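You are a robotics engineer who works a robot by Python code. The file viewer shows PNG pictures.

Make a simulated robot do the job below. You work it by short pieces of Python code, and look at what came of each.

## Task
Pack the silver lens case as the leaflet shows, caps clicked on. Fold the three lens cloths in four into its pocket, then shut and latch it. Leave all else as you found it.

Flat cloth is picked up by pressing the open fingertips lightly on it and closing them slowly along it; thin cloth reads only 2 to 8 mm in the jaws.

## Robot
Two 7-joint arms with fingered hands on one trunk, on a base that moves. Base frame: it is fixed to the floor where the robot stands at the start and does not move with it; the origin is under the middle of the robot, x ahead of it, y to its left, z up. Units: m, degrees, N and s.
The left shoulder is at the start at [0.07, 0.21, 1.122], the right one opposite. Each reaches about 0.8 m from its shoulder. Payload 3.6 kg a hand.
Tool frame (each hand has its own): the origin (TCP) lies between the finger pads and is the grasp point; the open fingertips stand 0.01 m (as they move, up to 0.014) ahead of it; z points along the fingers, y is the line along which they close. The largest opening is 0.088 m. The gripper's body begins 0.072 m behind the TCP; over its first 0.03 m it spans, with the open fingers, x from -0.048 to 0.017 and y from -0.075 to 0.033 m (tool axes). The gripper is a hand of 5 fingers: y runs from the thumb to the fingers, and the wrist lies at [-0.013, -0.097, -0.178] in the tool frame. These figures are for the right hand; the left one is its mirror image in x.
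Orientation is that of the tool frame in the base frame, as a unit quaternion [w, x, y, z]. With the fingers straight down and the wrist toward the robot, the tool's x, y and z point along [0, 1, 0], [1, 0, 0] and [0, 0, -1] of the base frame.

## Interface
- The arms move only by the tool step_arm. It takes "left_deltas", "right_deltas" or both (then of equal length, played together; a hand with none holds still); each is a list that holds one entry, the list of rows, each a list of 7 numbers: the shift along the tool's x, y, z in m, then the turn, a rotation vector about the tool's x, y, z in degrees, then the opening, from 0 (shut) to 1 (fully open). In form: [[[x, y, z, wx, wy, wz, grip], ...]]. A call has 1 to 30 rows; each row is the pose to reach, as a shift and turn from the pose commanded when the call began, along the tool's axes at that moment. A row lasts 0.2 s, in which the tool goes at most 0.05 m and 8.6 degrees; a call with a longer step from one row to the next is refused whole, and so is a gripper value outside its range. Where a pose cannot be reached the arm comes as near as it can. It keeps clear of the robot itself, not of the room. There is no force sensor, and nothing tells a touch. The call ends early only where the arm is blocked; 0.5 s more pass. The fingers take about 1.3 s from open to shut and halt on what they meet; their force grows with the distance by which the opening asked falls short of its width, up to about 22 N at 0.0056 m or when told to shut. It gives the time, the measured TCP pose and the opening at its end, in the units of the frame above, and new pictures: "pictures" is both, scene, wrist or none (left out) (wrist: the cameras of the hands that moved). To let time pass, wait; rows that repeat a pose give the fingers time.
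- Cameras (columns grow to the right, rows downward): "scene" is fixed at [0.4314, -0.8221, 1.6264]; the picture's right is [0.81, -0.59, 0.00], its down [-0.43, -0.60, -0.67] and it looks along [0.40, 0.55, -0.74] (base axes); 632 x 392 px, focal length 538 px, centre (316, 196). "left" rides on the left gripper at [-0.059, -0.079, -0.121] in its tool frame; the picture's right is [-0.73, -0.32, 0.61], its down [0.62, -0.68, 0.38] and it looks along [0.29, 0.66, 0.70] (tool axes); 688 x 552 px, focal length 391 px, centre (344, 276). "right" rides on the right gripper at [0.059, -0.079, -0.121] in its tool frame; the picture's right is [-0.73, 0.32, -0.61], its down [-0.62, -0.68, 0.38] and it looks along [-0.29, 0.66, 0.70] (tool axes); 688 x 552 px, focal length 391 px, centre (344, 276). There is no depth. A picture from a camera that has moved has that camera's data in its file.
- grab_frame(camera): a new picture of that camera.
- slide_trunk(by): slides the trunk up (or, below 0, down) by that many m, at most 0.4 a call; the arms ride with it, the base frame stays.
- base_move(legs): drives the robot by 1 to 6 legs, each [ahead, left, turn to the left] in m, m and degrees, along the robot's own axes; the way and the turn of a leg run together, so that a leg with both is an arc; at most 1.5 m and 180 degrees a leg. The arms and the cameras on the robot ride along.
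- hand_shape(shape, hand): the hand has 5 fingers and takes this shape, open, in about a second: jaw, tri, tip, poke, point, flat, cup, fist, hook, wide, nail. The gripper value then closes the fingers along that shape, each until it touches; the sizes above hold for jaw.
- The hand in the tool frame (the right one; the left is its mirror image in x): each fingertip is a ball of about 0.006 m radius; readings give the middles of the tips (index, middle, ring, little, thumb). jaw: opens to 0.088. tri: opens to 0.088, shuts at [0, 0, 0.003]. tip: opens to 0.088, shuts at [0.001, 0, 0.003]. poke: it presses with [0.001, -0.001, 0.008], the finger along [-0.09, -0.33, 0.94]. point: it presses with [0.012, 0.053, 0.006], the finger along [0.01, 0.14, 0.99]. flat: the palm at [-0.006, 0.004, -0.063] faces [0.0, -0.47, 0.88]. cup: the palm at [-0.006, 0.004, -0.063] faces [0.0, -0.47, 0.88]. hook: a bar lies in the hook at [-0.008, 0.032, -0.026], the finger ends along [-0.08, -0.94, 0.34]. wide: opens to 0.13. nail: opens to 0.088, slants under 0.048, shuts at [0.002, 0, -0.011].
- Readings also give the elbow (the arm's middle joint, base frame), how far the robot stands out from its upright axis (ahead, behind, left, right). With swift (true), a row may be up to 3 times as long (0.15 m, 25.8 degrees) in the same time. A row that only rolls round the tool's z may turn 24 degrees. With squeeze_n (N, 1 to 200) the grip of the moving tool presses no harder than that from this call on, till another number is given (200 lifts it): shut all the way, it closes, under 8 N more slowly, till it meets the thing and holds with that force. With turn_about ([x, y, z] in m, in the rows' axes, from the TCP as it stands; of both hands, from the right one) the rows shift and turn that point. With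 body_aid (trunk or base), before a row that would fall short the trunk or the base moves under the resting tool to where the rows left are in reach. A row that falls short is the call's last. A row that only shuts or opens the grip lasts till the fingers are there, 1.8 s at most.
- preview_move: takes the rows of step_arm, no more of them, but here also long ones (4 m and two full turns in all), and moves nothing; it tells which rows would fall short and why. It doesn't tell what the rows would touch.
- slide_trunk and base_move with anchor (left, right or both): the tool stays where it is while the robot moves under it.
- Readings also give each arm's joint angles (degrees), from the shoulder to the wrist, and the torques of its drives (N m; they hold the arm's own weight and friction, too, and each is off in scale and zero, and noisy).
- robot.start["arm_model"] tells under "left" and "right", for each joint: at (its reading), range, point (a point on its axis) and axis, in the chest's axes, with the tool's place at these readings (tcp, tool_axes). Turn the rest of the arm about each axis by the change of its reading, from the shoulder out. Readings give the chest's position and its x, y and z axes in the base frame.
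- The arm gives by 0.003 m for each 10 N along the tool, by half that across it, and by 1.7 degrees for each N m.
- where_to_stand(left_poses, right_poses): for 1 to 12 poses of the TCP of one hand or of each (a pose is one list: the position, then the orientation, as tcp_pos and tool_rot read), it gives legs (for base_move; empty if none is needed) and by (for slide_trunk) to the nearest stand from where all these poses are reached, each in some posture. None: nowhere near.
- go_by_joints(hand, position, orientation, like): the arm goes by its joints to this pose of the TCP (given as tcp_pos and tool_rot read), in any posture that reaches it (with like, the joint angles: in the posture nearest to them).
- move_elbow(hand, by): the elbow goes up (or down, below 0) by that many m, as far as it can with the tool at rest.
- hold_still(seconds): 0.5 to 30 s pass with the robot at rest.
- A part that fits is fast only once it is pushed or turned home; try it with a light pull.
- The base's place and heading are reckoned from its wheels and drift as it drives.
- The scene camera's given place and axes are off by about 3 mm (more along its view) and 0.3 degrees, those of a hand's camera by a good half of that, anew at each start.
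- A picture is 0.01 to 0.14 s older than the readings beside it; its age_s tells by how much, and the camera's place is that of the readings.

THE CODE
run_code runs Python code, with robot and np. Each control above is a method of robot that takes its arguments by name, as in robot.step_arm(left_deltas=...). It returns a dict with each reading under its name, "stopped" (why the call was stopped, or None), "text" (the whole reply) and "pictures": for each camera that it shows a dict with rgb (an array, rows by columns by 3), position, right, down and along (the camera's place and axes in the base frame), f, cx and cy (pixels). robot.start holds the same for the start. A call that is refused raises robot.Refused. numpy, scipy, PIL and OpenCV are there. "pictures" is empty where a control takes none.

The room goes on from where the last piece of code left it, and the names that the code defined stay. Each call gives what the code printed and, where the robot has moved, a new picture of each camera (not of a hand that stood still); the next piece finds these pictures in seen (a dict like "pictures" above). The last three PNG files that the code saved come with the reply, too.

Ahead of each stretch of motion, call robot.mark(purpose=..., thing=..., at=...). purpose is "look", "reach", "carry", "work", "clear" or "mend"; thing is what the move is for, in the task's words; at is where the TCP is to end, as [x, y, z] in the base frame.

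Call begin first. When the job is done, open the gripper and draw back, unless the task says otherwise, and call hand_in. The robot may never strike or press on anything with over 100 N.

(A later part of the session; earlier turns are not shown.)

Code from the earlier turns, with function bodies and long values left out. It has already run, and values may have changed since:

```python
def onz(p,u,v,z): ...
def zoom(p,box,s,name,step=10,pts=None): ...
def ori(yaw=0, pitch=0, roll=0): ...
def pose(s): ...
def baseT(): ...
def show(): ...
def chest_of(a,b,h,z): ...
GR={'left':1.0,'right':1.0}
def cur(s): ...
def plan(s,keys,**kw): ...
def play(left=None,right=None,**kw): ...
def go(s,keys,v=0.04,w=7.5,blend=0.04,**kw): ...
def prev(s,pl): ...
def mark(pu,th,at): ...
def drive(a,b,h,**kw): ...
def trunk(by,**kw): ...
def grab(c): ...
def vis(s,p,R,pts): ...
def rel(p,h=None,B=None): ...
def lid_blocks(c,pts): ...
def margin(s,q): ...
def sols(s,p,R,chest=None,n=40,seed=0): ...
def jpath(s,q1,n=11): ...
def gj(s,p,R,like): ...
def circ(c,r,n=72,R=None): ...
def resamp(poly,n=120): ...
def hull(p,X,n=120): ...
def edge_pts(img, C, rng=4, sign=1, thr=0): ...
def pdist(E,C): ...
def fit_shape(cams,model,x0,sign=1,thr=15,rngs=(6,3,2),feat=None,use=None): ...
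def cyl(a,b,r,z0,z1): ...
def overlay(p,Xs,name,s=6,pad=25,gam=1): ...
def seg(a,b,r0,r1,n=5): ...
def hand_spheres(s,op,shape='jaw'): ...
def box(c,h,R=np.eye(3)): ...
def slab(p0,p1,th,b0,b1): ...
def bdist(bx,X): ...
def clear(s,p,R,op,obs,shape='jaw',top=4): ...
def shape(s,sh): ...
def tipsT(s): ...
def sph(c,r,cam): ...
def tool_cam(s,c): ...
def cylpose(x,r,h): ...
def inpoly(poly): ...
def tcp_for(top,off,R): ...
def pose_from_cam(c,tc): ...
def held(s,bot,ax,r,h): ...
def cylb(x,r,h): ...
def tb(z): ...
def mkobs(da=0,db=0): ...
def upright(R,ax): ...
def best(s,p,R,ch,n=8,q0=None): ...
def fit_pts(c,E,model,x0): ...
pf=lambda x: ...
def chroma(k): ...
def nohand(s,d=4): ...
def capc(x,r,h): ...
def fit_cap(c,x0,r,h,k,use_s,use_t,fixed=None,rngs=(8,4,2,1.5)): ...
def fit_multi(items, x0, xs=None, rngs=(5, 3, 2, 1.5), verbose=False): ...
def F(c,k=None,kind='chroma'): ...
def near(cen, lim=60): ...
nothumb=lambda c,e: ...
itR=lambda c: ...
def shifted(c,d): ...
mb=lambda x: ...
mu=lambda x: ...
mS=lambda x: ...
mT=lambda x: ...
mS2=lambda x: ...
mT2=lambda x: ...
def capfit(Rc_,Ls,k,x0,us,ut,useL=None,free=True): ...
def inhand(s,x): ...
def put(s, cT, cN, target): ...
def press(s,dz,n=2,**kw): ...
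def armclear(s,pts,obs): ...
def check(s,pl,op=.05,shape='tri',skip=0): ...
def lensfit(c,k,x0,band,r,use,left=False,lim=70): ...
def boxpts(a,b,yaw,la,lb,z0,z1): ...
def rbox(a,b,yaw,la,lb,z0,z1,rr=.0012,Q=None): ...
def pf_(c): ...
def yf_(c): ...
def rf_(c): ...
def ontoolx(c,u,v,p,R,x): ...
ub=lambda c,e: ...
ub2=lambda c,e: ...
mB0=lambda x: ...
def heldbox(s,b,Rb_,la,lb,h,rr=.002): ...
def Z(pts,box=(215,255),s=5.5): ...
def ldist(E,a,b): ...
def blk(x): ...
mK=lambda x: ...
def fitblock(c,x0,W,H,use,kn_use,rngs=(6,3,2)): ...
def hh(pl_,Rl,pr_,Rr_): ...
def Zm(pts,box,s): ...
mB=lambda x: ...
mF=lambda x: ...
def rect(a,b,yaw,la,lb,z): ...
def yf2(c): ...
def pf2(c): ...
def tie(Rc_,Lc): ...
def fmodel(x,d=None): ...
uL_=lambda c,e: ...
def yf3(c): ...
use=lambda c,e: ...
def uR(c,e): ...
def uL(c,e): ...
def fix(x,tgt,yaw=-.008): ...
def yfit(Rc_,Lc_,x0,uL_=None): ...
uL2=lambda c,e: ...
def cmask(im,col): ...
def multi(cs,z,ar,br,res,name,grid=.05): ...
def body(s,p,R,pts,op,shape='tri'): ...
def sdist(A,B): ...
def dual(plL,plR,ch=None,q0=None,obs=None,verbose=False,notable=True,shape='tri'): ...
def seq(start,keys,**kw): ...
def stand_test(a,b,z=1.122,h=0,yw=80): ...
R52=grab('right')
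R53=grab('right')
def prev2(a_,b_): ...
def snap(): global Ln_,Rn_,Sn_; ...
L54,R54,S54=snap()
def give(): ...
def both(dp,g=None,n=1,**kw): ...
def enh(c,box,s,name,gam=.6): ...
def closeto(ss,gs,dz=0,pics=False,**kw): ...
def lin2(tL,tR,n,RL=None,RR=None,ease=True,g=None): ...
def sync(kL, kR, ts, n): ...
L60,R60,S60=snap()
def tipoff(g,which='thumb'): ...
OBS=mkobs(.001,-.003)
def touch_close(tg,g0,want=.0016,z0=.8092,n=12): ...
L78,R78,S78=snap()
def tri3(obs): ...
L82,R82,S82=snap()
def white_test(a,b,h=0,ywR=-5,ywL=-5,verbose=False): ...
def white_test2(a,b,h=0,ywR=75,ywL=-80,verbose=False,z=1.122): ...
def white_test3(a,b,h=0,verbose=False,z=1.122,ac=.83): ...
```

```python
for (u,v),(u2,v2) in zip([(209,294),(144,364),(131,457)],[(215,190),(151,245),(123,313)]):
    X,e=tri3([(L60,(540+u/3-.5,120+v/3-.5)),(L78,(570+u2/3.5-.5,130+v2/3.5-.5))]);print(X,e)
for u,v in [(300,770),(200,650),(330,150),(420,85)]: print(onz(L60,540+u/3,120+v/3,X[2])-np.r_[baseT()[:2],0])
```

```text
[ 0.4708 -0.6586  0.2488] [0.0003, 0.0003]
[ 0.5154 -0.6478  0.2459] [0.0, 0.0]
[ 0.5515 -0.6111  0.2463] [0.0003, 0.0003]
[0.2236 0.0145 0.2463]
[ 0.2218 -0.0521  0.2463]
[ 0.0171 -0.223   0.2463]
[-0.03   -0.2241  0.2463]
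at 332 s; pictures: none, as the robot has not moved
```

```python
OBS['dark']=box([1.02,.89,.775],[.36,.39,.02]);OBS['orange']=box([.91,.81,.83],[.19,.22,.035]);OBS['orangelid']=box([1.16,.81,1.06],[.07,.22,.2])
def white_test4(a,b,h=0,verbose=False,z=1.122,ac=.83):
    ch=chest_of(a,b,h,z);B=baseT();dlt=np.array([a-B[0],b-B[1],0])
    sL=(pose('left')[0]+dlt,pose('left')[1],.5);sR=(pose('right')[0]+dlt,pose('right')[1],.5);q=None
    def step(name,kL,kR):
        nonlocal q,sL,sR
        a_=seq(sL,kL);b_=seq(sR,kR);print(name);q=dual(a_,b_,ch,q,verbose=verbose);sL=a_[-1];sR=b_[-1]
    stay=lambda s:[(s[0],None,None)]
    step('reach',stay(sL),[([.97,.22,.9],ori(75),.6),([1.006,.2,.85],ori(72),.6),([1.006,.2,.81],None,.6)])
    step('slide',stay(sL),[([ac-.1,.2,.81],ori(82),.6)])
    step('pinch',[([ac+.1,.3,.9],ori(-85),.6),([ac+.1,.2,.85],ori(-85),.6),([ac+.1,.2,.81],ori(-85),.6)],stay(sR))
    step('lay',[([ac+.1,.2,.88],None,0),([ac+.1,.29,.95],None,0),([ac+.1,.15,.82],ori(-85,-8),0)],[([ac-.1,.2,.88],None,0),([ac-.1,.29,.95],None,0),([ac-.1,.15,.82],ori(85,15),0)])
    step('fold2 R',[([.93,.2,.9],None,.5),([.85,.42,.92],ori(-70),.5)],[([ac-.1,.15,.88],ori(70),.5),([ac-.03,.17,.89],ori(40),.8),([ac,.19,.86],ori(0),.8),([ac,.19,.81],ori(0),.8)])
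    step('pocket',stay(sL),[([ac,.19,.95],ori(10,5),0),([.80,.05,.99],ori(10,5),0),([.73,-.27,.98],ori(0,5),0),([.71,-.27,.94],ori(0,5),0),([.79,-.27,.89],ori(0,0),0),([.895,-.27,.86],ori(0,-5),0)])
for st in [(.38,.12),(.36,.10)]:
    print('====',st);white_test4(*st)
```

```text
==== (0.38, 0.12)
reach
  {'l err': (-0.0001, 0), 'l marg': (5.4, 0), 'l hand': (0.063, 'orange', 0), 'l arm': (0.172, 'orange', 0), 'l chest': (0.314, 0), 'r err': (-0.0001, 4), 'r marg': (20.1, 8), 'r hand': (0.032, 'lidL', 7), 'r arm': (0.026, 'lidL', 7), 'r chest': (0.177, 8), 'hh': (0.176, 0), 'aa': (0.26, 0)}
  end q [ 75.  91. -81.  94. 137. -76. -85.] [0.47 0.64 1.12] [ 74.  -3. -83.  33. 101. -52. -46.] [ 0.74 -0.04  1.04]
slide
  {'l err': (-0.0001, 0), 'l marg': (5.4, 0), 'l hand': (0.063, 'orange', 0), 'l arm': (0.172, 'orange', 0), 'l chest': (0.314, 0), 'r err': (-0.0002, 0), 'r marg': (25.6, 0), 'r hand': (0.033, 'lidL', 0), 'r arm': (0.03, 'lidL', 0), 'r chest': (0.163, 8), 'hh': (0.241, 6), 'aa': (0.263, 8)}
  end q [ 75.  91. -81.  94. 137. -76. -85.] [0.47 0.64 1.12] [  74.   24. -100.  116.   59.  -46.   18.] [ 0.73 -0.19  1.04]
pinch
  {'l err': (-0.0, 0), 'l marg': (7.0, 0), 'l hand': (0.073, 'orange', 0), 'l arm': (0.138, 'table', 11), 'l chest': (0.236, 11), 'r err': (-0.0, 0), 'r marg': (27.9, 0), 'r hand': (0.101, 'caseL', 0), 'r arm': (0.095, 'caseL', 0), 'r chest': (0.163, 0), 'hh': (0.08, 11), 'aa': (0.135, 11)}
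  end q [ 74.  33. -89.  76. 108. -54. -53.] [0.71 0.48 1.05] [  74.   24. -100.  116.   59.  -46.   18.] [ 0.73 -0.19  1.04]
lay
  {'l err': (-0.0002, 5), 'l marg': (13.2, 4), 'l hand': (0.097, 'lidL', 10), 'l arm': (0.152, 'orange', 0), 'l chest': (0.223, 10), 'r err': (-0.0001, 7), 'r marg': (20.9, 8), 'r hand': (0.047, 'caseL', 10), 'r arm': (0.063, 'caseL', 10), 'r chest': (0.128, 3), 'hh': (0.08, 0), 'aa': (0.115, 4)}
  end q [ 79.  23. -94.  74. 102. -56. -41.] [0.74 0.43 1.07] [  71.   41. -101.  123.   64.  -26.    1.] [ 0.68 -0.27  1.04]
fold2 R
  {'l err': (-0.0, 0), 'l marg': (17.4, 2), 'l hand': (0.105, 'caseL', 0), 'l arm': (0.176, 'table', 0), 'l chest': (0.228, 0), 'r err': (-0.0001, 1), 'r marg': (1.1, 9), 'r hand': (0.062, 'caseL', 0), 'r arm': (0.079, 'caseL', 0), 'r chest': (0.129, 2), 'hh': (0.086, 5), 'aa': (0.151, 0)}
  end q [ 83.  75. -86. 101. 116. -62. -51.] [0.56 0.62 1.11] [  90.    5. -115.  104.   46.  -77.  113.] [ 0.76 -0.09  1.11]
pocket
  {'l err': (-0.0, 0), 'l marg': (19.0, 0), 'l hand': (0.127, 'dark', 0), 'l arm': (0.184, 'orange', 0), 'l chest': (0.295, 0), 'r err': (-0.0227, 11), 'r marg': (1.0, 8), 'r hand': (0.034, 'caseB', 22), 'r arm': (0.141, 'lidT', 22), 'r chest': (0.117, 9), 'hh': (0.138, 0), 'aa': (0.186, 0)}
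  end q [ 83.  75. -86. 101. 116. -62. -51.] [0.56 0.62 1.11] [ 118.   71. -139.  102.   73.  -39.   39.] [ 0.56 -0.37  1.16]
==== (0.36, 0.1)
reach
  {'l err': (-0.0001, 0), 'l marg': (5.4, 0), 'l hand': (0.077, 'orange', 0), 'l arm': (0.172, 'orange', 0), 'l chest': (0.314, 0), 'r err': (-0.0158, 8), 'r marg': (2.1, 7), 'r hand': (0.032, 'lidL', 7), 'r arm': (0.039, 'lidL', 7), 'r chest': (0.166, 6), 'hh': (0.175, 0), 'aa': (0.26, 0)}
  end q [ 75.  91. -81.  94. 137. -76. -85.] [0.45 0.62 1.12] [ 75. -19. -73.   4. 101. -56. -63.] [ 0.71 -0.02  1.04]
slide
  {'l err': (-0.0001, 0), 'l marg': (5.4, 0), 'l hand': (0.077, 'orange', 0), 'l arm': (0.172, 'orange', 0), 'l chest': (0.314, 0), 'r err': (-0.1584, 8), 'r marg': (1.0, 1), 'r hand': (0.033, 'lidL', 0), 'r arm': (0.043, 'lidL', 0), 'r chest': (0.135, 8), 'hh': (0.223, 7), 'aa': (0.247, 3)}
  end q [ 75.  91. -81.  94. 137. -76. -85.] [0.45 0.62 1.12] [ 67. -22. -92.   3. 128. -80. -72.] [0.68 0.03 1.01]
pinch
  {'l err': (-0.0, 0), 'l marg': (6.8, 0), 'l hand': (0.087, 'orange', 0), 'l arm': (0.138, 'table', 11), 'l chest': (0.234, 11), 'r err': (-0.1584, 0), 'r marg': (1.0, 0), 'r hand': (0.101, 'caseL', 0), 'r arm': (0.059, 'table', 0), 'r chest': (0.135, 0), 'hh': (0.08, 11), 'aa': (-0.015, 9)}
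  end q [ 74.  32. -88.  70. 111. -56. -59.] [0.69 0.45 1.05] [ 67. -22. -92.   3. 128. -80. -72.] [0.68 0.03 1.01]
lay
  {'l err': (-0.0002, 5), 'l marg': (10.2, 4), 'l hand': (0.097, 'lidL', 10), 'l arm': (0.157, 'table', 0), 'l chest': (0.223, 10), 'r err': (-0.195, 4), 'r marg': (1.0, 0), 'r hand': (0.047, 'caseL', 10), 'r arm': (0.057, 'table', 10), 'r chest': (0.135, 10), 'hh': (0.08, 0), 'aa': (-0.066, 10)}
  end q [ 79.  23. -93.  68. 105. -58. -47.] [0.72 0.41 1.07] [  68.  -22. -123.    3.  163.  -80.  -81.] [0.68 0.03 1.  ]
fold2 R
  {'l err': (-0.0, 0), 'l marg': (15.4, 2), 'l hand': (0.105, 'caseL', 0), 'l arm': (0.176, 'table', 0), 'l chest': (0.227, 0), 'r err': (-0.1961, 2), 'r marg': (1.0, 0), 'r hand': (0.062, 'caseL', 0), 'r arm': (0.069, 'lidL', 1), 'r chest': (0.137, 0), 'hh': (0.086, 5), 'aa': (-0.059, 0)}
  end q [ 83.  72. -86.  94. 118. -65. -56.] [0.55 0.6  1.11] [  75.  -22. -101.    3.  100.  -68.   20.] [0.69 0.03 1.05]
pocket
  {'l err': (-0.0, 0), 'l marg': (16.3, 0), 'l hand': (0.127, 'dark', 0), 'l arm': (0.185, 'orange', 0), 'l chest': (0.297, 0), 'r err': (-0.4319, 16), 'r marg': (1.0, 0), 'r hand': (0.034, 'caseB', 22), 'r arm': (0.064, 'lidL', 12), 'r chest': (0.132, 10), 'hh': (0.138, 0), 'aa': (0.205, 17)}
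  end q [ 83.  72. -86.  94. 118. -65. -56.] [0.55 0.6  1.11] [  73.  -22. -146.    3.   81.  -80.   42.] [0.69 0.02 1.03]
at 332 s; pictures: none, as the robot has not moved
```

```python
mark('reach','white lens cloth',[1.0,.20,.81])
drive(.39,.045,0);show()
L83,R83,S83=snap()
multi([R83,S83,L83],.802,(.63,1.28),(-.02,.40),.001,'c.png')
```

```text
left [0.796  0.4534 0.9302] ypr [-81.1  10.    0.1] open 0.0432 tri q [75.2, 91.8, -80.9, 96.2, 136.8, -75.3, -84.2] elb [0.495 0.579 1.119]
right [0.831  0.183  0.9404] ypr [78.8  0.1  0.2] open 0.0429 tri q [89.1, 14.3, -89.1, 99.5, 85.5, -53.8, 6.5] elb [ 0.764 -0.202  1.115]
base [ 0.394   0.0625 -1.35  ] chest z 1.1195 t 335.4 stopped None
at 335 s; pictures: scene, right, left, c.png
```

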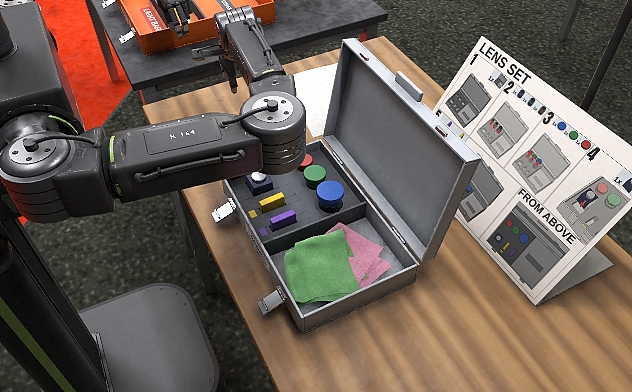

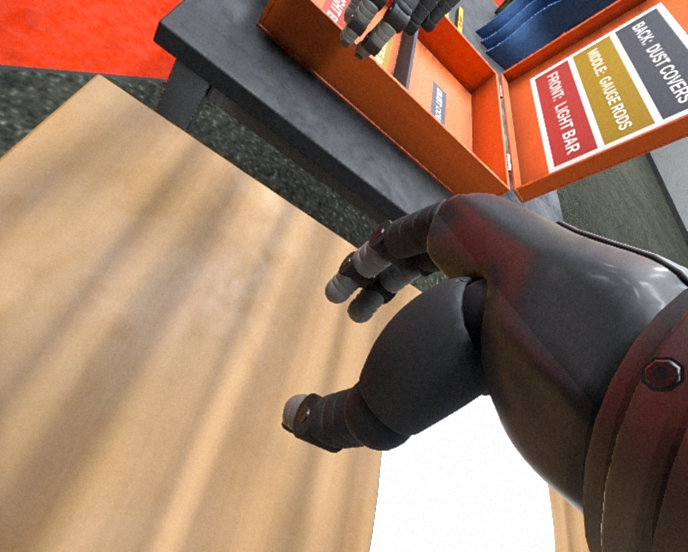

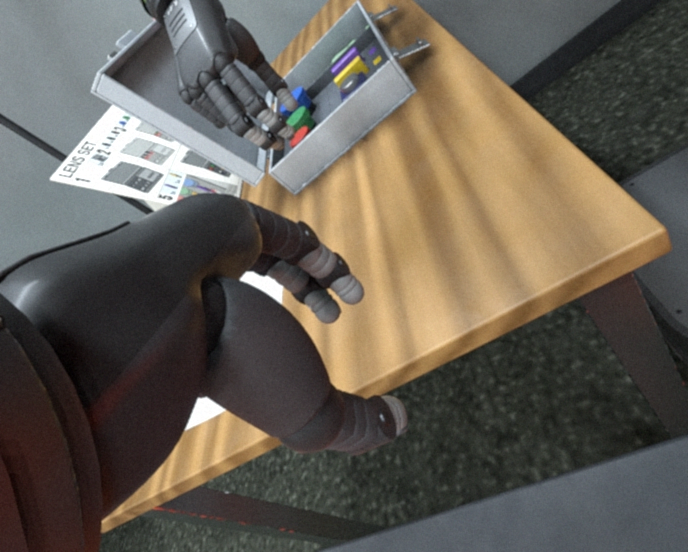

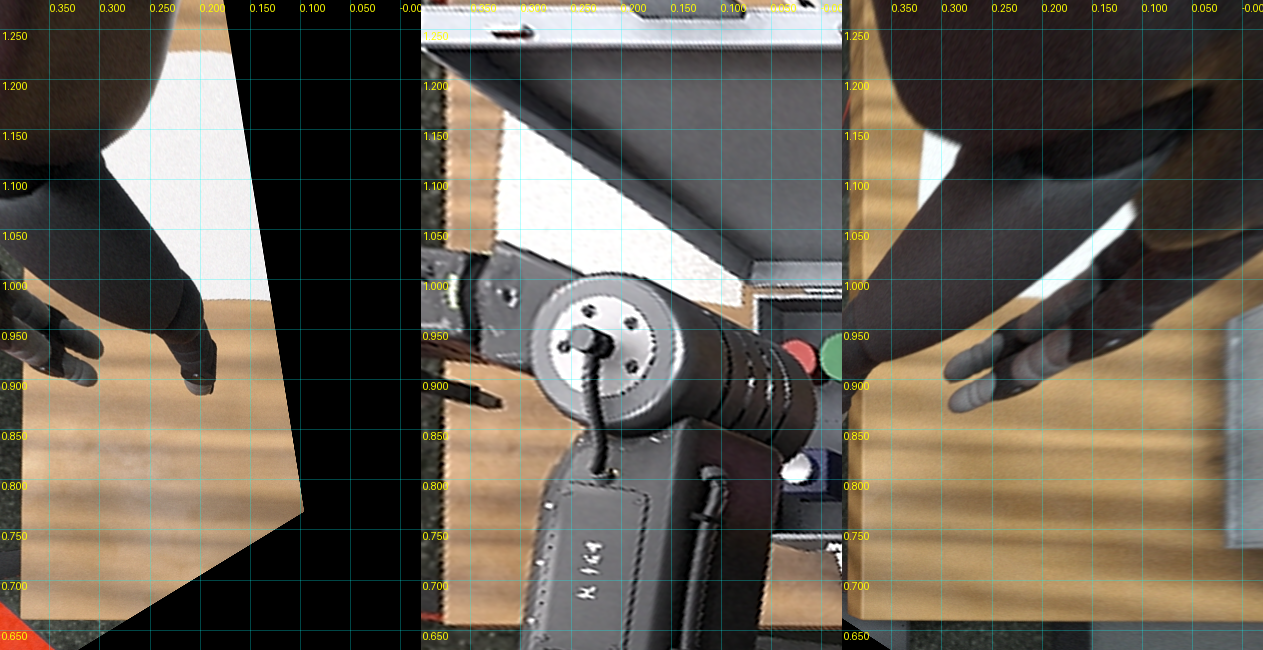

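```python
a_=plan('left',[([.95,.30,.90],ori(-76,3),.5),([1.007,.202,.85],ori(-75,.3),.5),([1.007,.202,.82],None,.5)],v=.04,blend=.025)
b_=plan('right',[([.745,.03,.93],ori(82),.55)],v=.035)
print(len(a_),len(b_));q=dual(a_,b_)
c_=seq(a_[-1],[([1.007,.202,.81],None,.5),([.727,.202,.81],None,.5)]);dual(c_,b_[-1:],q0=q)
play(left=a_,right=b_);show()
E0={s:pose(s)[0]-cur(s)[0] for s in ('left','right')}
L84,R84,S84=snap()
multi([L84,S84,R84],.802,(.63,1.28),(-.02,.40),.001,'c.png')
```

```text
11 7
  {'l err': (-0.0, 0), 'l marg': (7.7, 0), 'l hand': (0.123, 'dark', 0), 'l arm': (0.147, 'table', 10), 'l chest': (0.239, 10), 'r err': (-0.0, 0), 'r marg': (11.6, 6), 'r hand': (0.067, 'caseL', 5), 'r arm': (0.146, 'lidL', 0), 'r chest': (0.128, 6), 'hh': (0.164, 0), 'aa': (0.239, 10)}
  end q [ 75.  35. -87.  63. 112. -56. -57.] [0.73 0.42 1.05] [ 88.  47. -90. 132.  86. -53.   3.] [ 0.69 -0.35  1.11]
  {'l err': (-0.0, 0), 'l marg': (8.3, 8), 'l hand': (0.136, 'caseL', 2), 'l arm': (0.137, 'table', 1), 'l chest': (0.149, 8), 'r err': (-0.0, 0), 'r marg': (11.6, 0), 'r hand': (0.067, 'caseL', 0), 'r arm': (0.191, 'caseF', 0), 'r chest': (0.128, 0), 'hh': (0.099, 6), 'aa': (0.164, 6)}
  end q [  72.   71. -101.  136.   70.  -38.   -8.] [0.59 0.55 1.07] [ 88.  47. -90. 132.  86. -53.   3.] [ 0.69 -0.35  1.11]
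left [1.0081 0.2034 0.8197] ypr [-74.9   0.3  -0. ] open 0.0432 tri q [75.7, 35.5, -87.5, 64.3, 113.1, -55.2, -56.9] elb [0.731 0.421 1.055]
right [0.7453 0.0303 0.9299] ypr [81.9 -0.2  0.1] open 0.0473 tri q [88.0, 46.2, -90.1, 132.9, 85.2, -53.1, 4.4] elb [ 0.689 -0.355  1.111]
base [ 0.3939  0.0625 -1.35  ] chest z 1.1194 t 338.9 stopped None
at 339 s; pictures: scene, right, left, c.png
```

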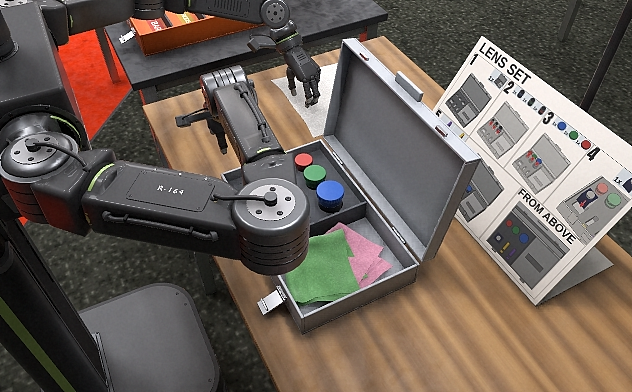

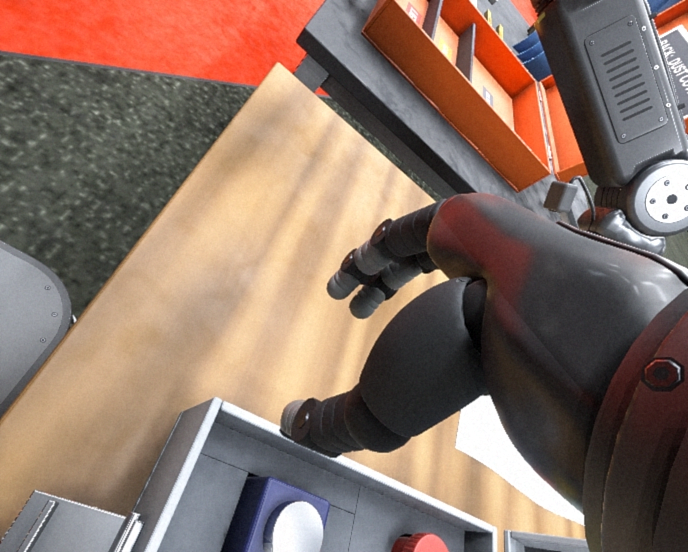

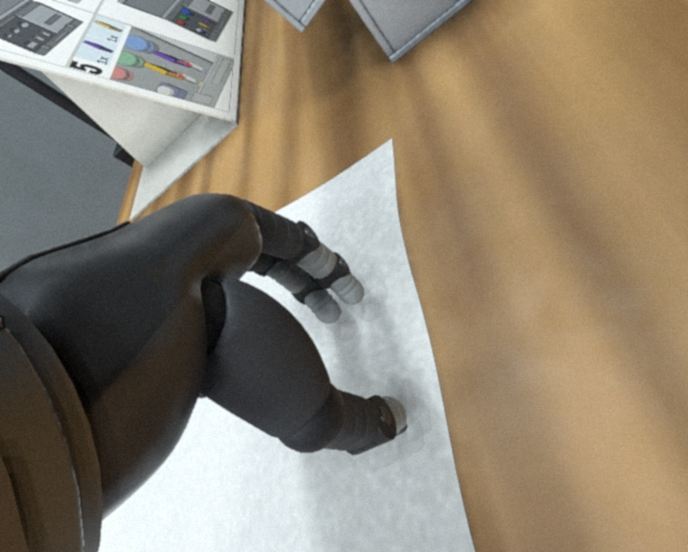

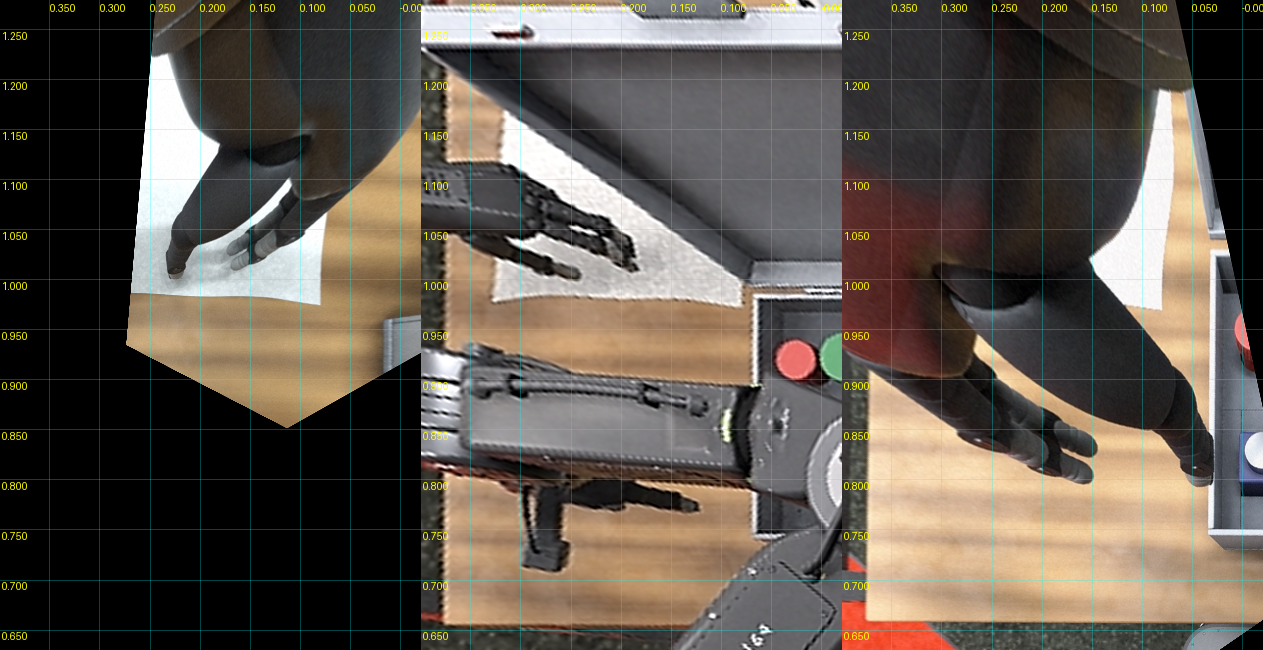

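```python
pc,Rc=cur('left')
t=np.array([1.007,.203,.8086])-E0['left']
play(left=[(t+[0,0,.004],Rc,.5),(t,Rc,.5)]);give()
mark('carry','white lens cloth',[.73,.203,.81])
pc,Rc=cur('left')
go('left',[(pc+[-.277,0,0],None,.5)],v=.022);give()
L85,R85,S85=snap()
multi([L85,S85,R85],.802,(.63,1.05),(-.02,.40),.001,'c.png')
```

```text
left [1.0071 0.203  0.8104] give [0.0001 0.     0.0018] open 0.0432 tips z [0.8071 0.8074 0.8085]
right [0.7452 0.0302 0.93  ] give [-0.0001 -0.      0.0001] open 0.0473 tips z [0.9272 0.9256 0.9285]
left [0.73   0.2031 0.81  ] give [0.     0.0001 0.0014] open 0.0441 tips z [0.8065 0.807  0.8079]
right [0.7452 0.0306 0.9299] give [-0.      0.0003  0.    ] open 0.0473 tips z [0.9271 0.9255 0.9284]
at 343 s; pictures: scene, left, c.png
```

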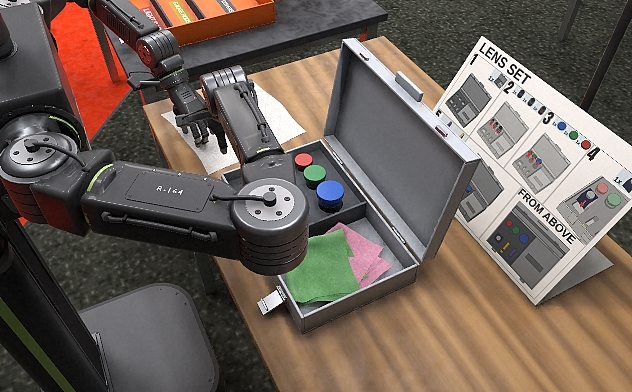

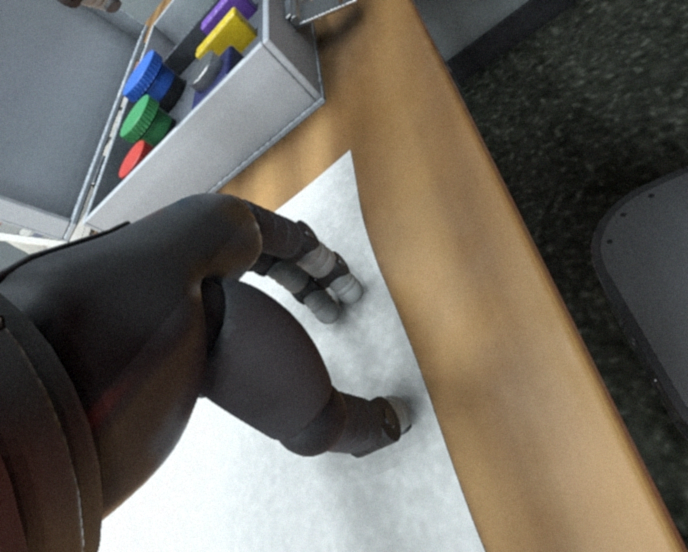

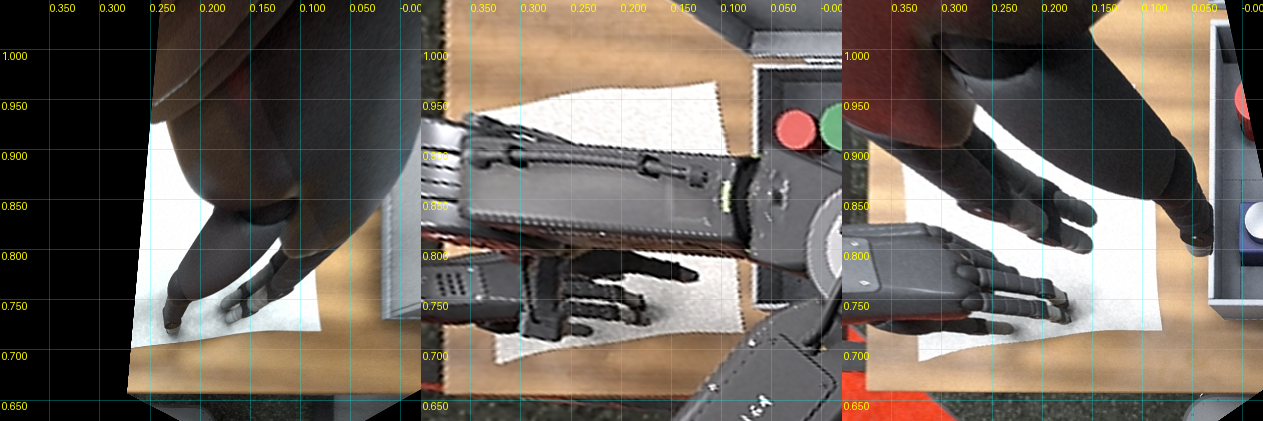

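```python
wL=np.array([.930,.2225]);wR=np.array([.735,.209])
pc,Rc=cur('left')
a_=plan('left',[(pc+[0,0,.02],None,.5),([.85,.24,.875],ori(-80),.6),([wL[0],wL[1],.86],ori(-84),.65),([wL[0],wL[1],.835],ori(-84),.65)],v=.035,blend=.015)
b_=plan('right',[([.738,.17,.90],ori(90),.65),([wR[0],wR[1],.86],ori(94),.65),([wR[0],wR[1],.82],ori(94),.65)],v=.035,blend=.02)
b_=[(cur('right')[0],cur('right')[1],GR['right'])]*3+b_
print(len(a_),len(b_));q=dual(a_,b_);t=prev2(a_,b_)
```

```text
9 12
  {'l err': (-0.0, 0), 'l marg': (7.4, 0), 'l hand': (0.136, 'caseL', 0), 'l arm': (0.153, 'table', 0), 'l chest': (0.142, 0), 'r err': (-0.0001, 0), 'r marg': (11.6, 0), 'r hand': (0.063, 'caseL', 3), 'r arm': (0.106, 'caseL', 11), 'r chest': (0.128, 0), 'hh': (0.075, 9), 'aa': (0.123, 9)}
  end q [ 77.  48. -90.  86. 113. -56. -57.] [0.69 0.48 1.07] [ 77.  10. -99. 105.  72. -45.   3.] [ 0.76 -0.18  1.04]
every row is in reach
left fingertips at the last pose, as now bent (base frame): [[0.945, 0.06, 0.832], [0.959, 0.06, 0.832], [0.975, 0.093, 0.881], [0.985, 0.094, 0.887], [0.953, 0.117, 0.833]]
right fingertips at the last pose, as now bent (base frame): [[0.753, 0.133, 0.816], [0.767, 0.132, 0.815], [0.778, 0.095, 0.866], [0.787, 0.093, 0.871], [0.756, 0.071, 0.817]]
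at 343 s; pictures: scene
```

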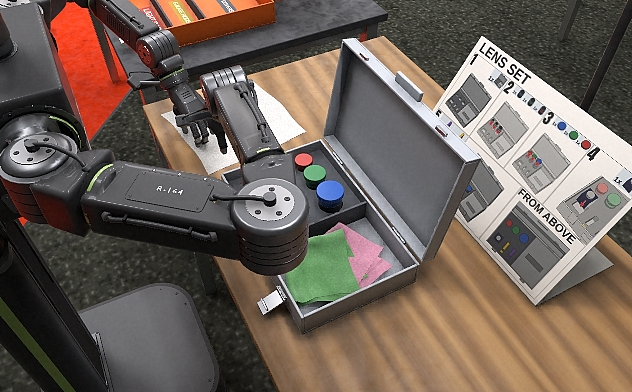

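```python
mark('reach','white lens cloth',[wR[0],wR[1],.81])
play(left=a_,right=b_);show()
E0={s:pose(s)[0]-cur(s)[0] for s in ('left','right')}
L86,R86,S86=snap()
multi([L86,S86,R86],.802,(.63,1.05),(-.02,.40),.001,'c.png')
```

```text
left [0.9306 0.2239 0.8348] ypr [-83.8   0.2  -0.1] open 0.0542 tri q [76.9, 49.1, -89.7, 86.6, 112.7, -55.7, -56.6] elb [0.69  0.48  1.069]
right [0.7351 0.2105 0.8199] ypr [93.9  0.2  0.2] open 0.056 tri q [76.2, 9.4, -98.9, 105.1, 71.7, -45.9, 3.6] elb [ 0.757 -0.176  1.042]
base [ 0.3939  0.0625 -1.35  ] chest z 1.1193 t 346.5 stopped None
at 346 s; pictures: scene, right, left, c.png
```

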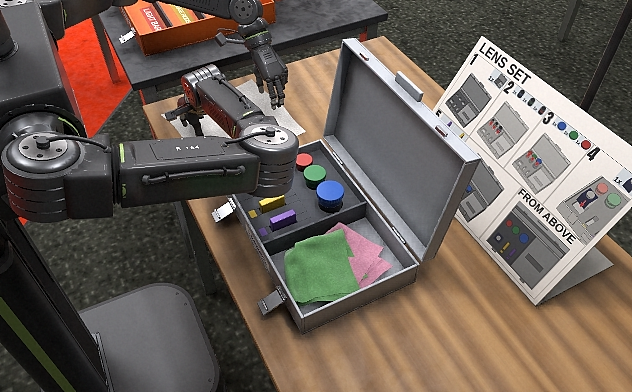

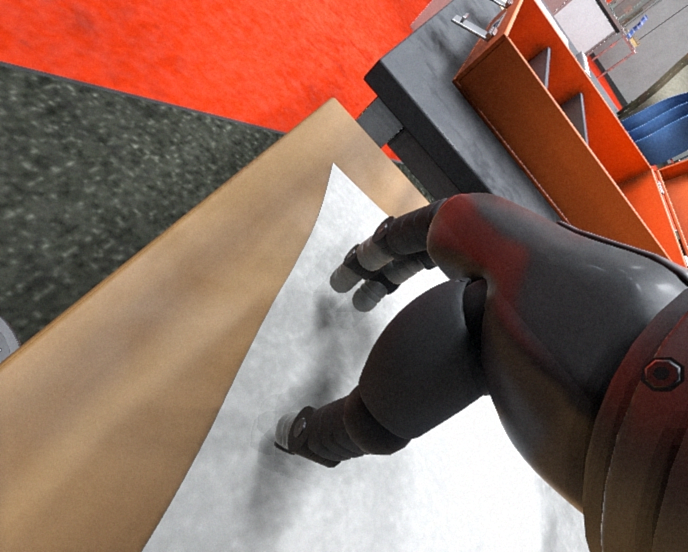

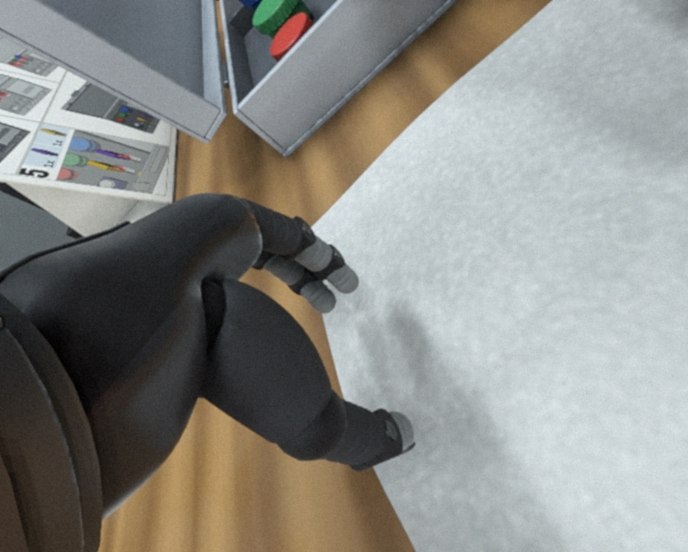

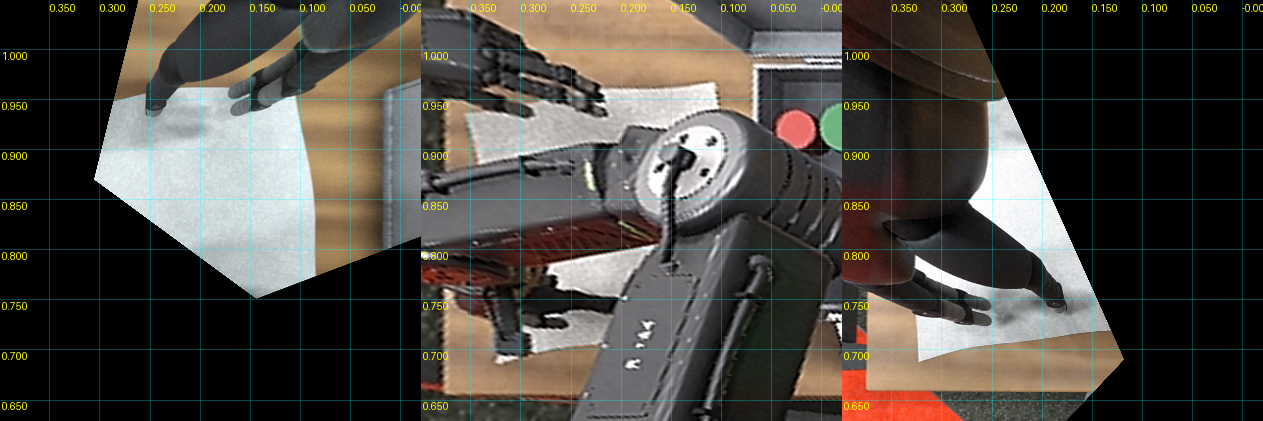

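```python
mark('work','white lens cloth',[.734,.208,.81])
touch_close({'right':[.734,.208]},.65,want=.0016,z0=.8088,n=10)
L87,R87,S87=snap()
multi([L87,S87,R87],.802,(.63,1.05),(-.02,.40),.001,'c.png')
```

```text
left [0.9304 0.2236 0.835 ] give [-0.0002 -0.0002  0.0002] open 0.0542 tips z [0.8318 0.8317 0.8328]
right [0.7341 0.2078 0.8102] give [ 0.0001 -0.0002  0.0014] open 0.056 tips z [0.8069 0.8077 0.8076]
left [0.9304 0.2236 0.8349] give [-0.0002 -0.0002  0.0001] open 0.0542 tips z [0.8317 0.8316 0.8327]
right [0.7337 0.2078 0.81  ] give [-0.0003 -0.0002  0.0009] open 0.0061 tips z [0.8075 0.8092 0.8114]
right [0.0066, 0.0105, 0.0026] [-0.0062, 0.0047, 0.0008] [0.0027, -0.0005, -0.0014]
at 352 s; pictures: scene, right, c.png
```

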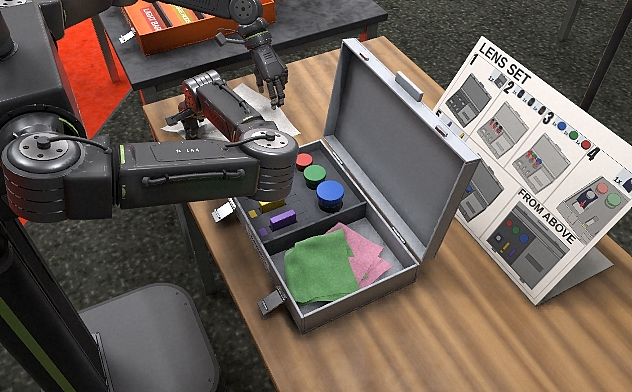

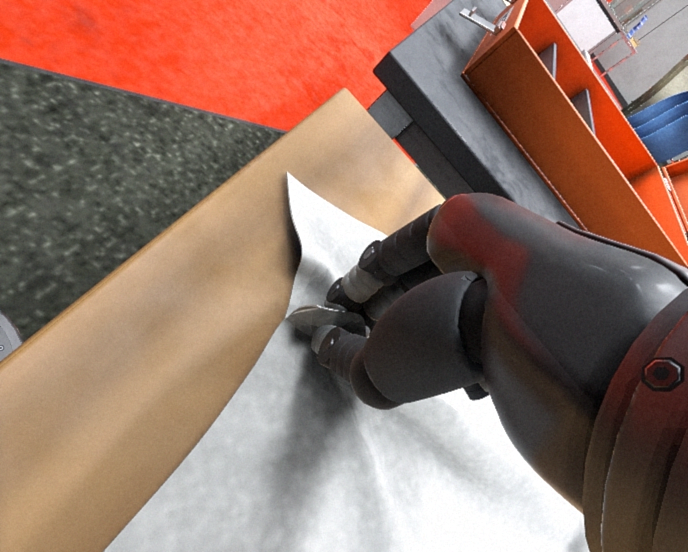

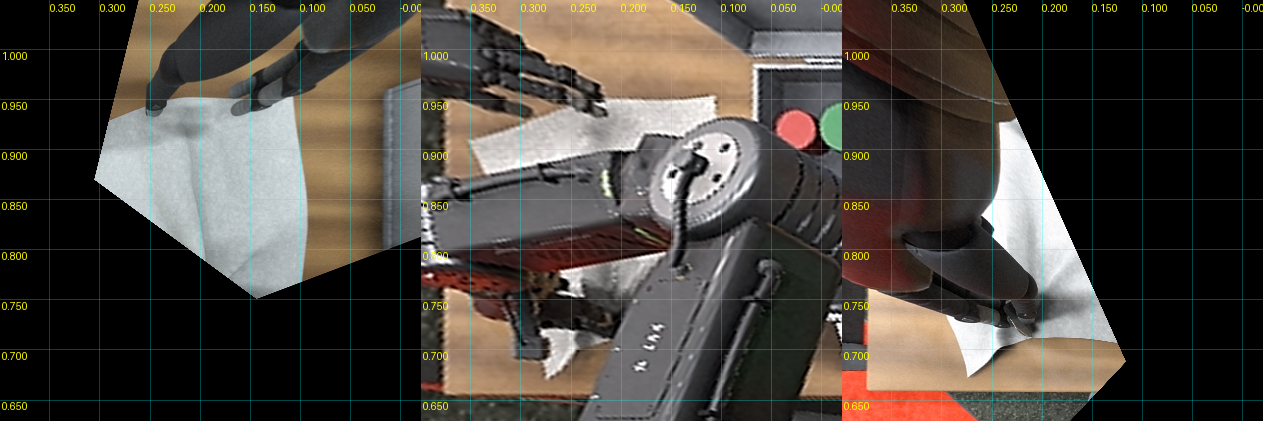

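```python
t=np.array([.923,.2255,.82])-E0['left']
go('left',[(t,ori(-82,0),.65)],v=.012)
touch_close({'left':[.923,.2255]},.65,want=.0016,z0=.8088,n=10)
L88,R88,S88=snap()
multi([L88,S88,R88],.802,(.63,1.05),(-.02,.40),.001,'c.png')
```

```text
left [0.9231 0.2248 0.8099] give [ 0.0001 -0.0007  0.0011] open 0.0542 tips z [0.8068 0.8067 0.8076]
right [0.7342 0.208  0.8103] give [ 0.0002 -0.      0.0011] open 0.0049 tips z [0.8079 0.8092 0.8112]
left [0.923  0.2248 0.8094] give [-0.     -0.0007  0.0006] open 0.0058 tips z [0.8072 0.8091 0.8107]
right [0.734  0.208  0.8103] give [-0.     -0.      0.0011] open 0.0046 tips z [0.8079 0.8092 0.8112]
left [-0.0067, 0.0068, 0.0023] [0.0097, 0.0043, 0.0003] [-0.0008, -0.0013, -0.0013]
at 358 s; pictures: scene, left, c.png
```

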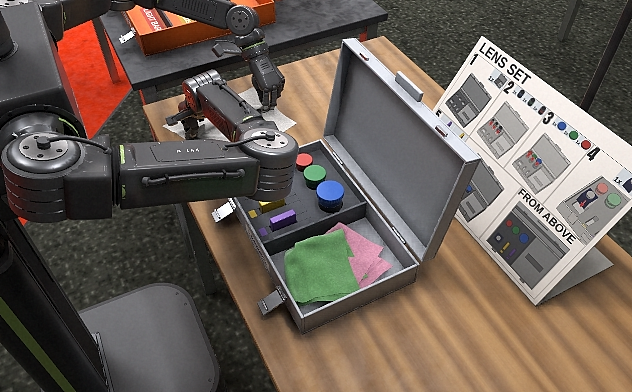

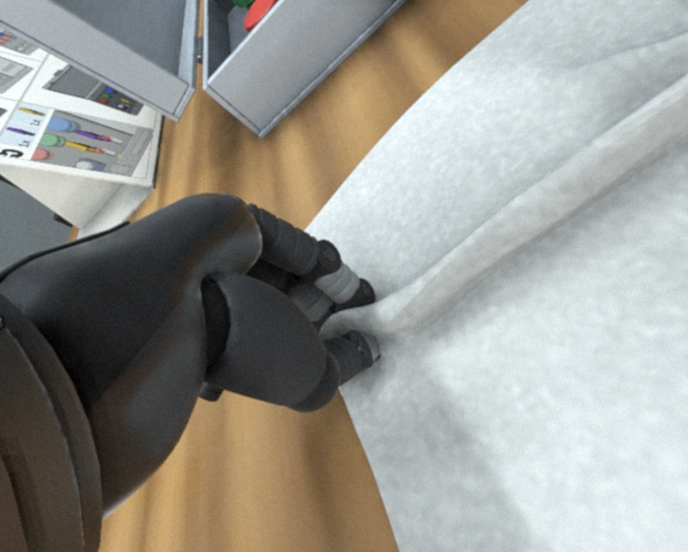

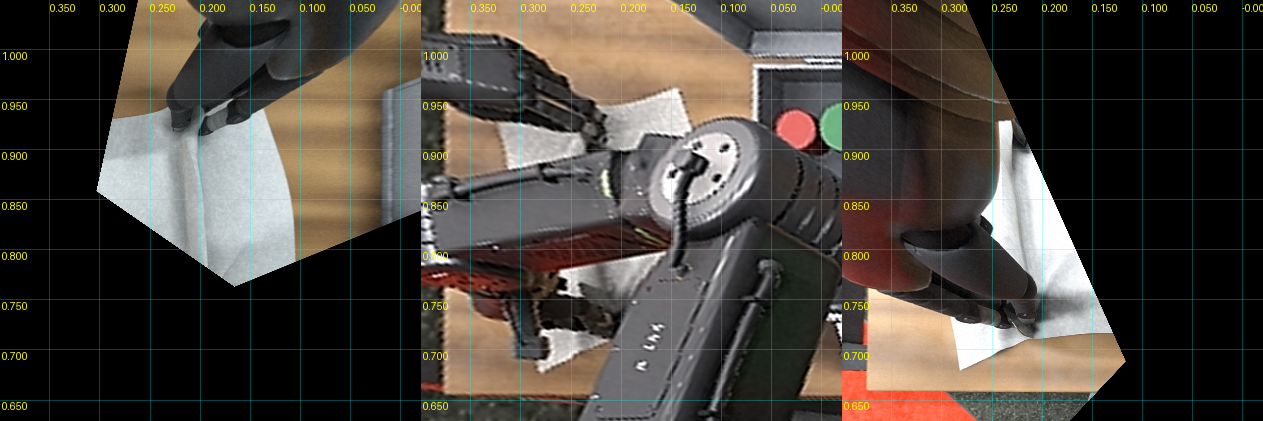

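```python
kL=[([.924,.23,.87],ori(-85,0),0),([.926,.275,.94],ori(-88,0),0),([.926,.30,.945],ori(-88,0),0),([.926,.27,.915],ori(-88,-2),0),([.926,.215,.862],ori(-88,-6),0),([.926,.165,.824],ori(-88,-9),0)]
kR=[([.733,.222,.87],ori(92,0),0),([.732,.272,.94],ori(90,0),0),([.732,.30,.945],ori(88,0),0),([.732,.27,.915],ori(88,4),0),([.732,.215,.862],ori(88,10),0),([.732,.165,.824],ori(88,15),0)]
pl=sync(kL,kR,[.2,.4,.5,.62,.82,1],30);dual(pl['left'],pl['right']);t=prev2(pl['left'],pl['right'])
if t.startswith('every'):
    mark('work','white lens cloth',[.732,.165,.824])
    play(**pl);give()
    L89,R89,S89=snap()
    multi([L89,S89,R89],.803,(.63,1.05),(-.02,.40),.001,'c.png')
```

```text
left max step 0.019 0.8
right max step 0.02 1.4
  {'l err': (-0.0002, 7), 'l marg': (6.5, 14), 'l hand': (0.11, 'lidL', 29), 'l arm': (0.142, 'table', 0), 'l chest': (0.247, 29), 'r err': (-0.0002, 5), 'r marg': (16.6, 14), 'r hand': (0.058, 'caseL', 29), 'r arm': (0.067, 'caseL', 29), 'r chest': (0.117, 16), 'hh': (0.076, 0), 'aa': (0.096, 14)}
  end q [ 80.  37. -94.  85. 103. -58. -46.] [0.73 0.43 1.07] [ 70.  27. -99. 118.  59. -31.   9.] [ 0.73 -0.26  1.02]
every row is in reach
left fingertips at the last pose, as now bent (base frame): [[0.929, 0.027, 0.821], [0.946, 0.027, 0.822], [0.961, 0.025, 0.878], [0.971, 0.023, 0.882], [0.938, 0.033, 0.824]]
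right fingertips at the last pose, as now bent (base frame): [[0.743, 0.071, 0.823], [0.756, 0.062, 0.824], [0.766, 0.038, 0.876], [0.775, 0.034, 0.879], [0.745, 0.06, 0.824]]
left [0.9262 0.1658 0.8233] give [-0.0004 -0.0005 -0.0005] open 0.0012 tips z [0.8184 0.8224 0.8228]
right [0.7327 0.1662 0.824 ] give [ 0.0006 -0.0003  0.0001] open 0.0012 tips z [0.8239 0.8239 0.8253]
at 365 s; pictures: scene, right, left, c.png
```

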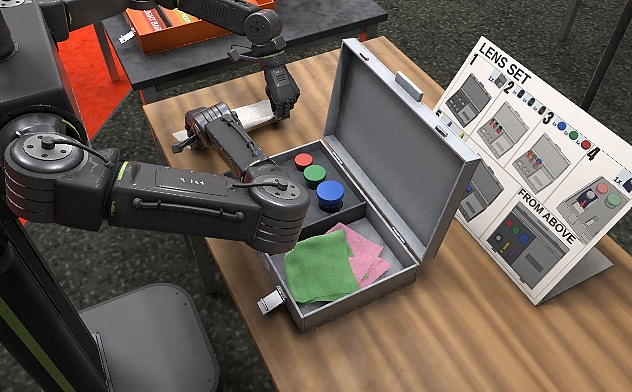

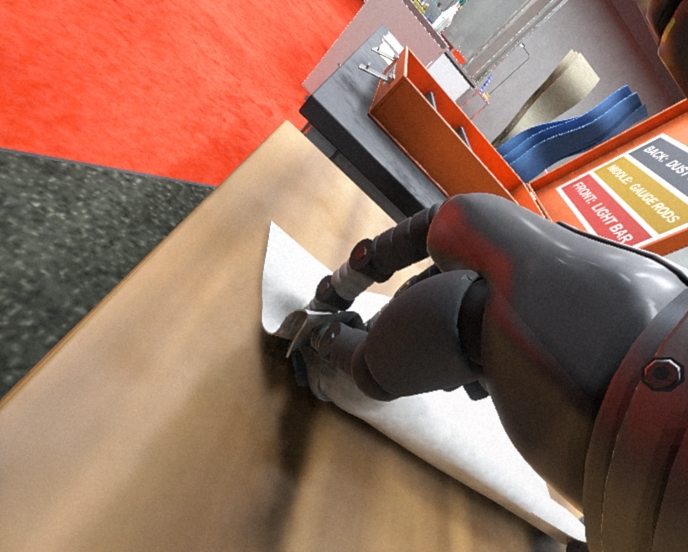

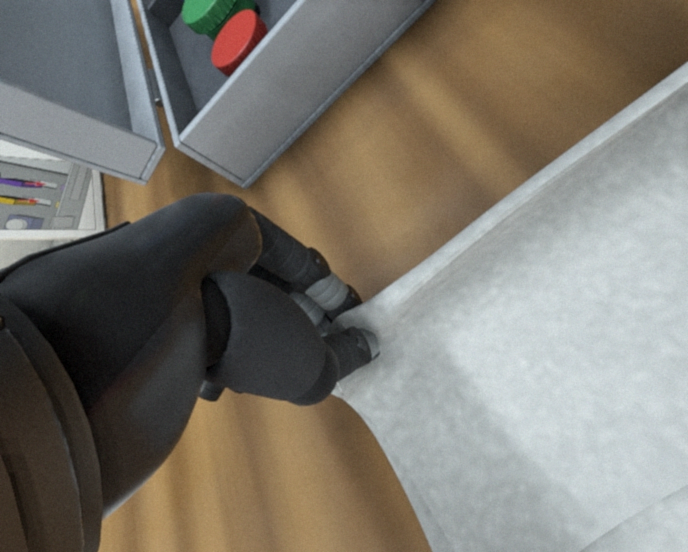

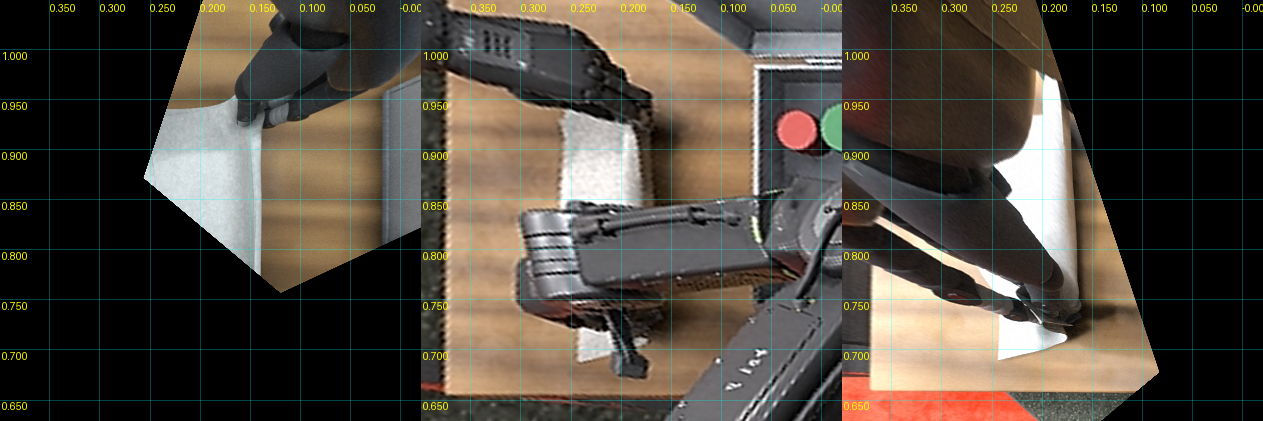

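```python
mark('clear','white lens cloth',[.745,.13,.90])
closeto(['left','right'],[.3])
kL=[([.926,.14,.833],ori(-88,-6),.3),([.926,.122,.86],ori(-88,-2),.3),([.915,.20,.905],ori(-85,3),.45)]
kR=[([.732,.138,.832],ori(88,12),.3),([.732,.118,.858],ori(88,8),.3),([.742,.13,.905],ori(75,0),.5)]
pl=sync(kL,kR,[.35,.62,1],10);dual(pl['left'],pl['right'])
play(**pl)
L90,R90,S90=snap()
multi([L90,S90,R90],.803,(.63,1.05),(-.02,.40),.001,'c.png')
```

```text
left max step 0.027 1.9
right max step 0.016 4.8
  {'l err': (-0.0001, 0), 'l marg': (21.8, 9), 'l hand': (0.066, 'caseL', 4), 'l arm': (0.159, 'lidL', 4), 'l chest': (0.244, 3), 'r err': (-0.0002, 3), 'r marg': (17.2, 7), 'r hand': (0.057, 'caseL', 1), 'r arm': (0.069, 'caseL', 0), 'r chest': (0.114, 9), 'hh': (0.086, 0), 'aa': (0.14, 0)}
  end q [ 82.  51. -86.  94. 114. -59. -50.] [0.69 0.49 1.09] [ 87.  26. -94. 126.  66. -54.  30.] [ 0.75 -0.26  1.1 ]
at 369 s; pictures: scene, right, left, c.png
```

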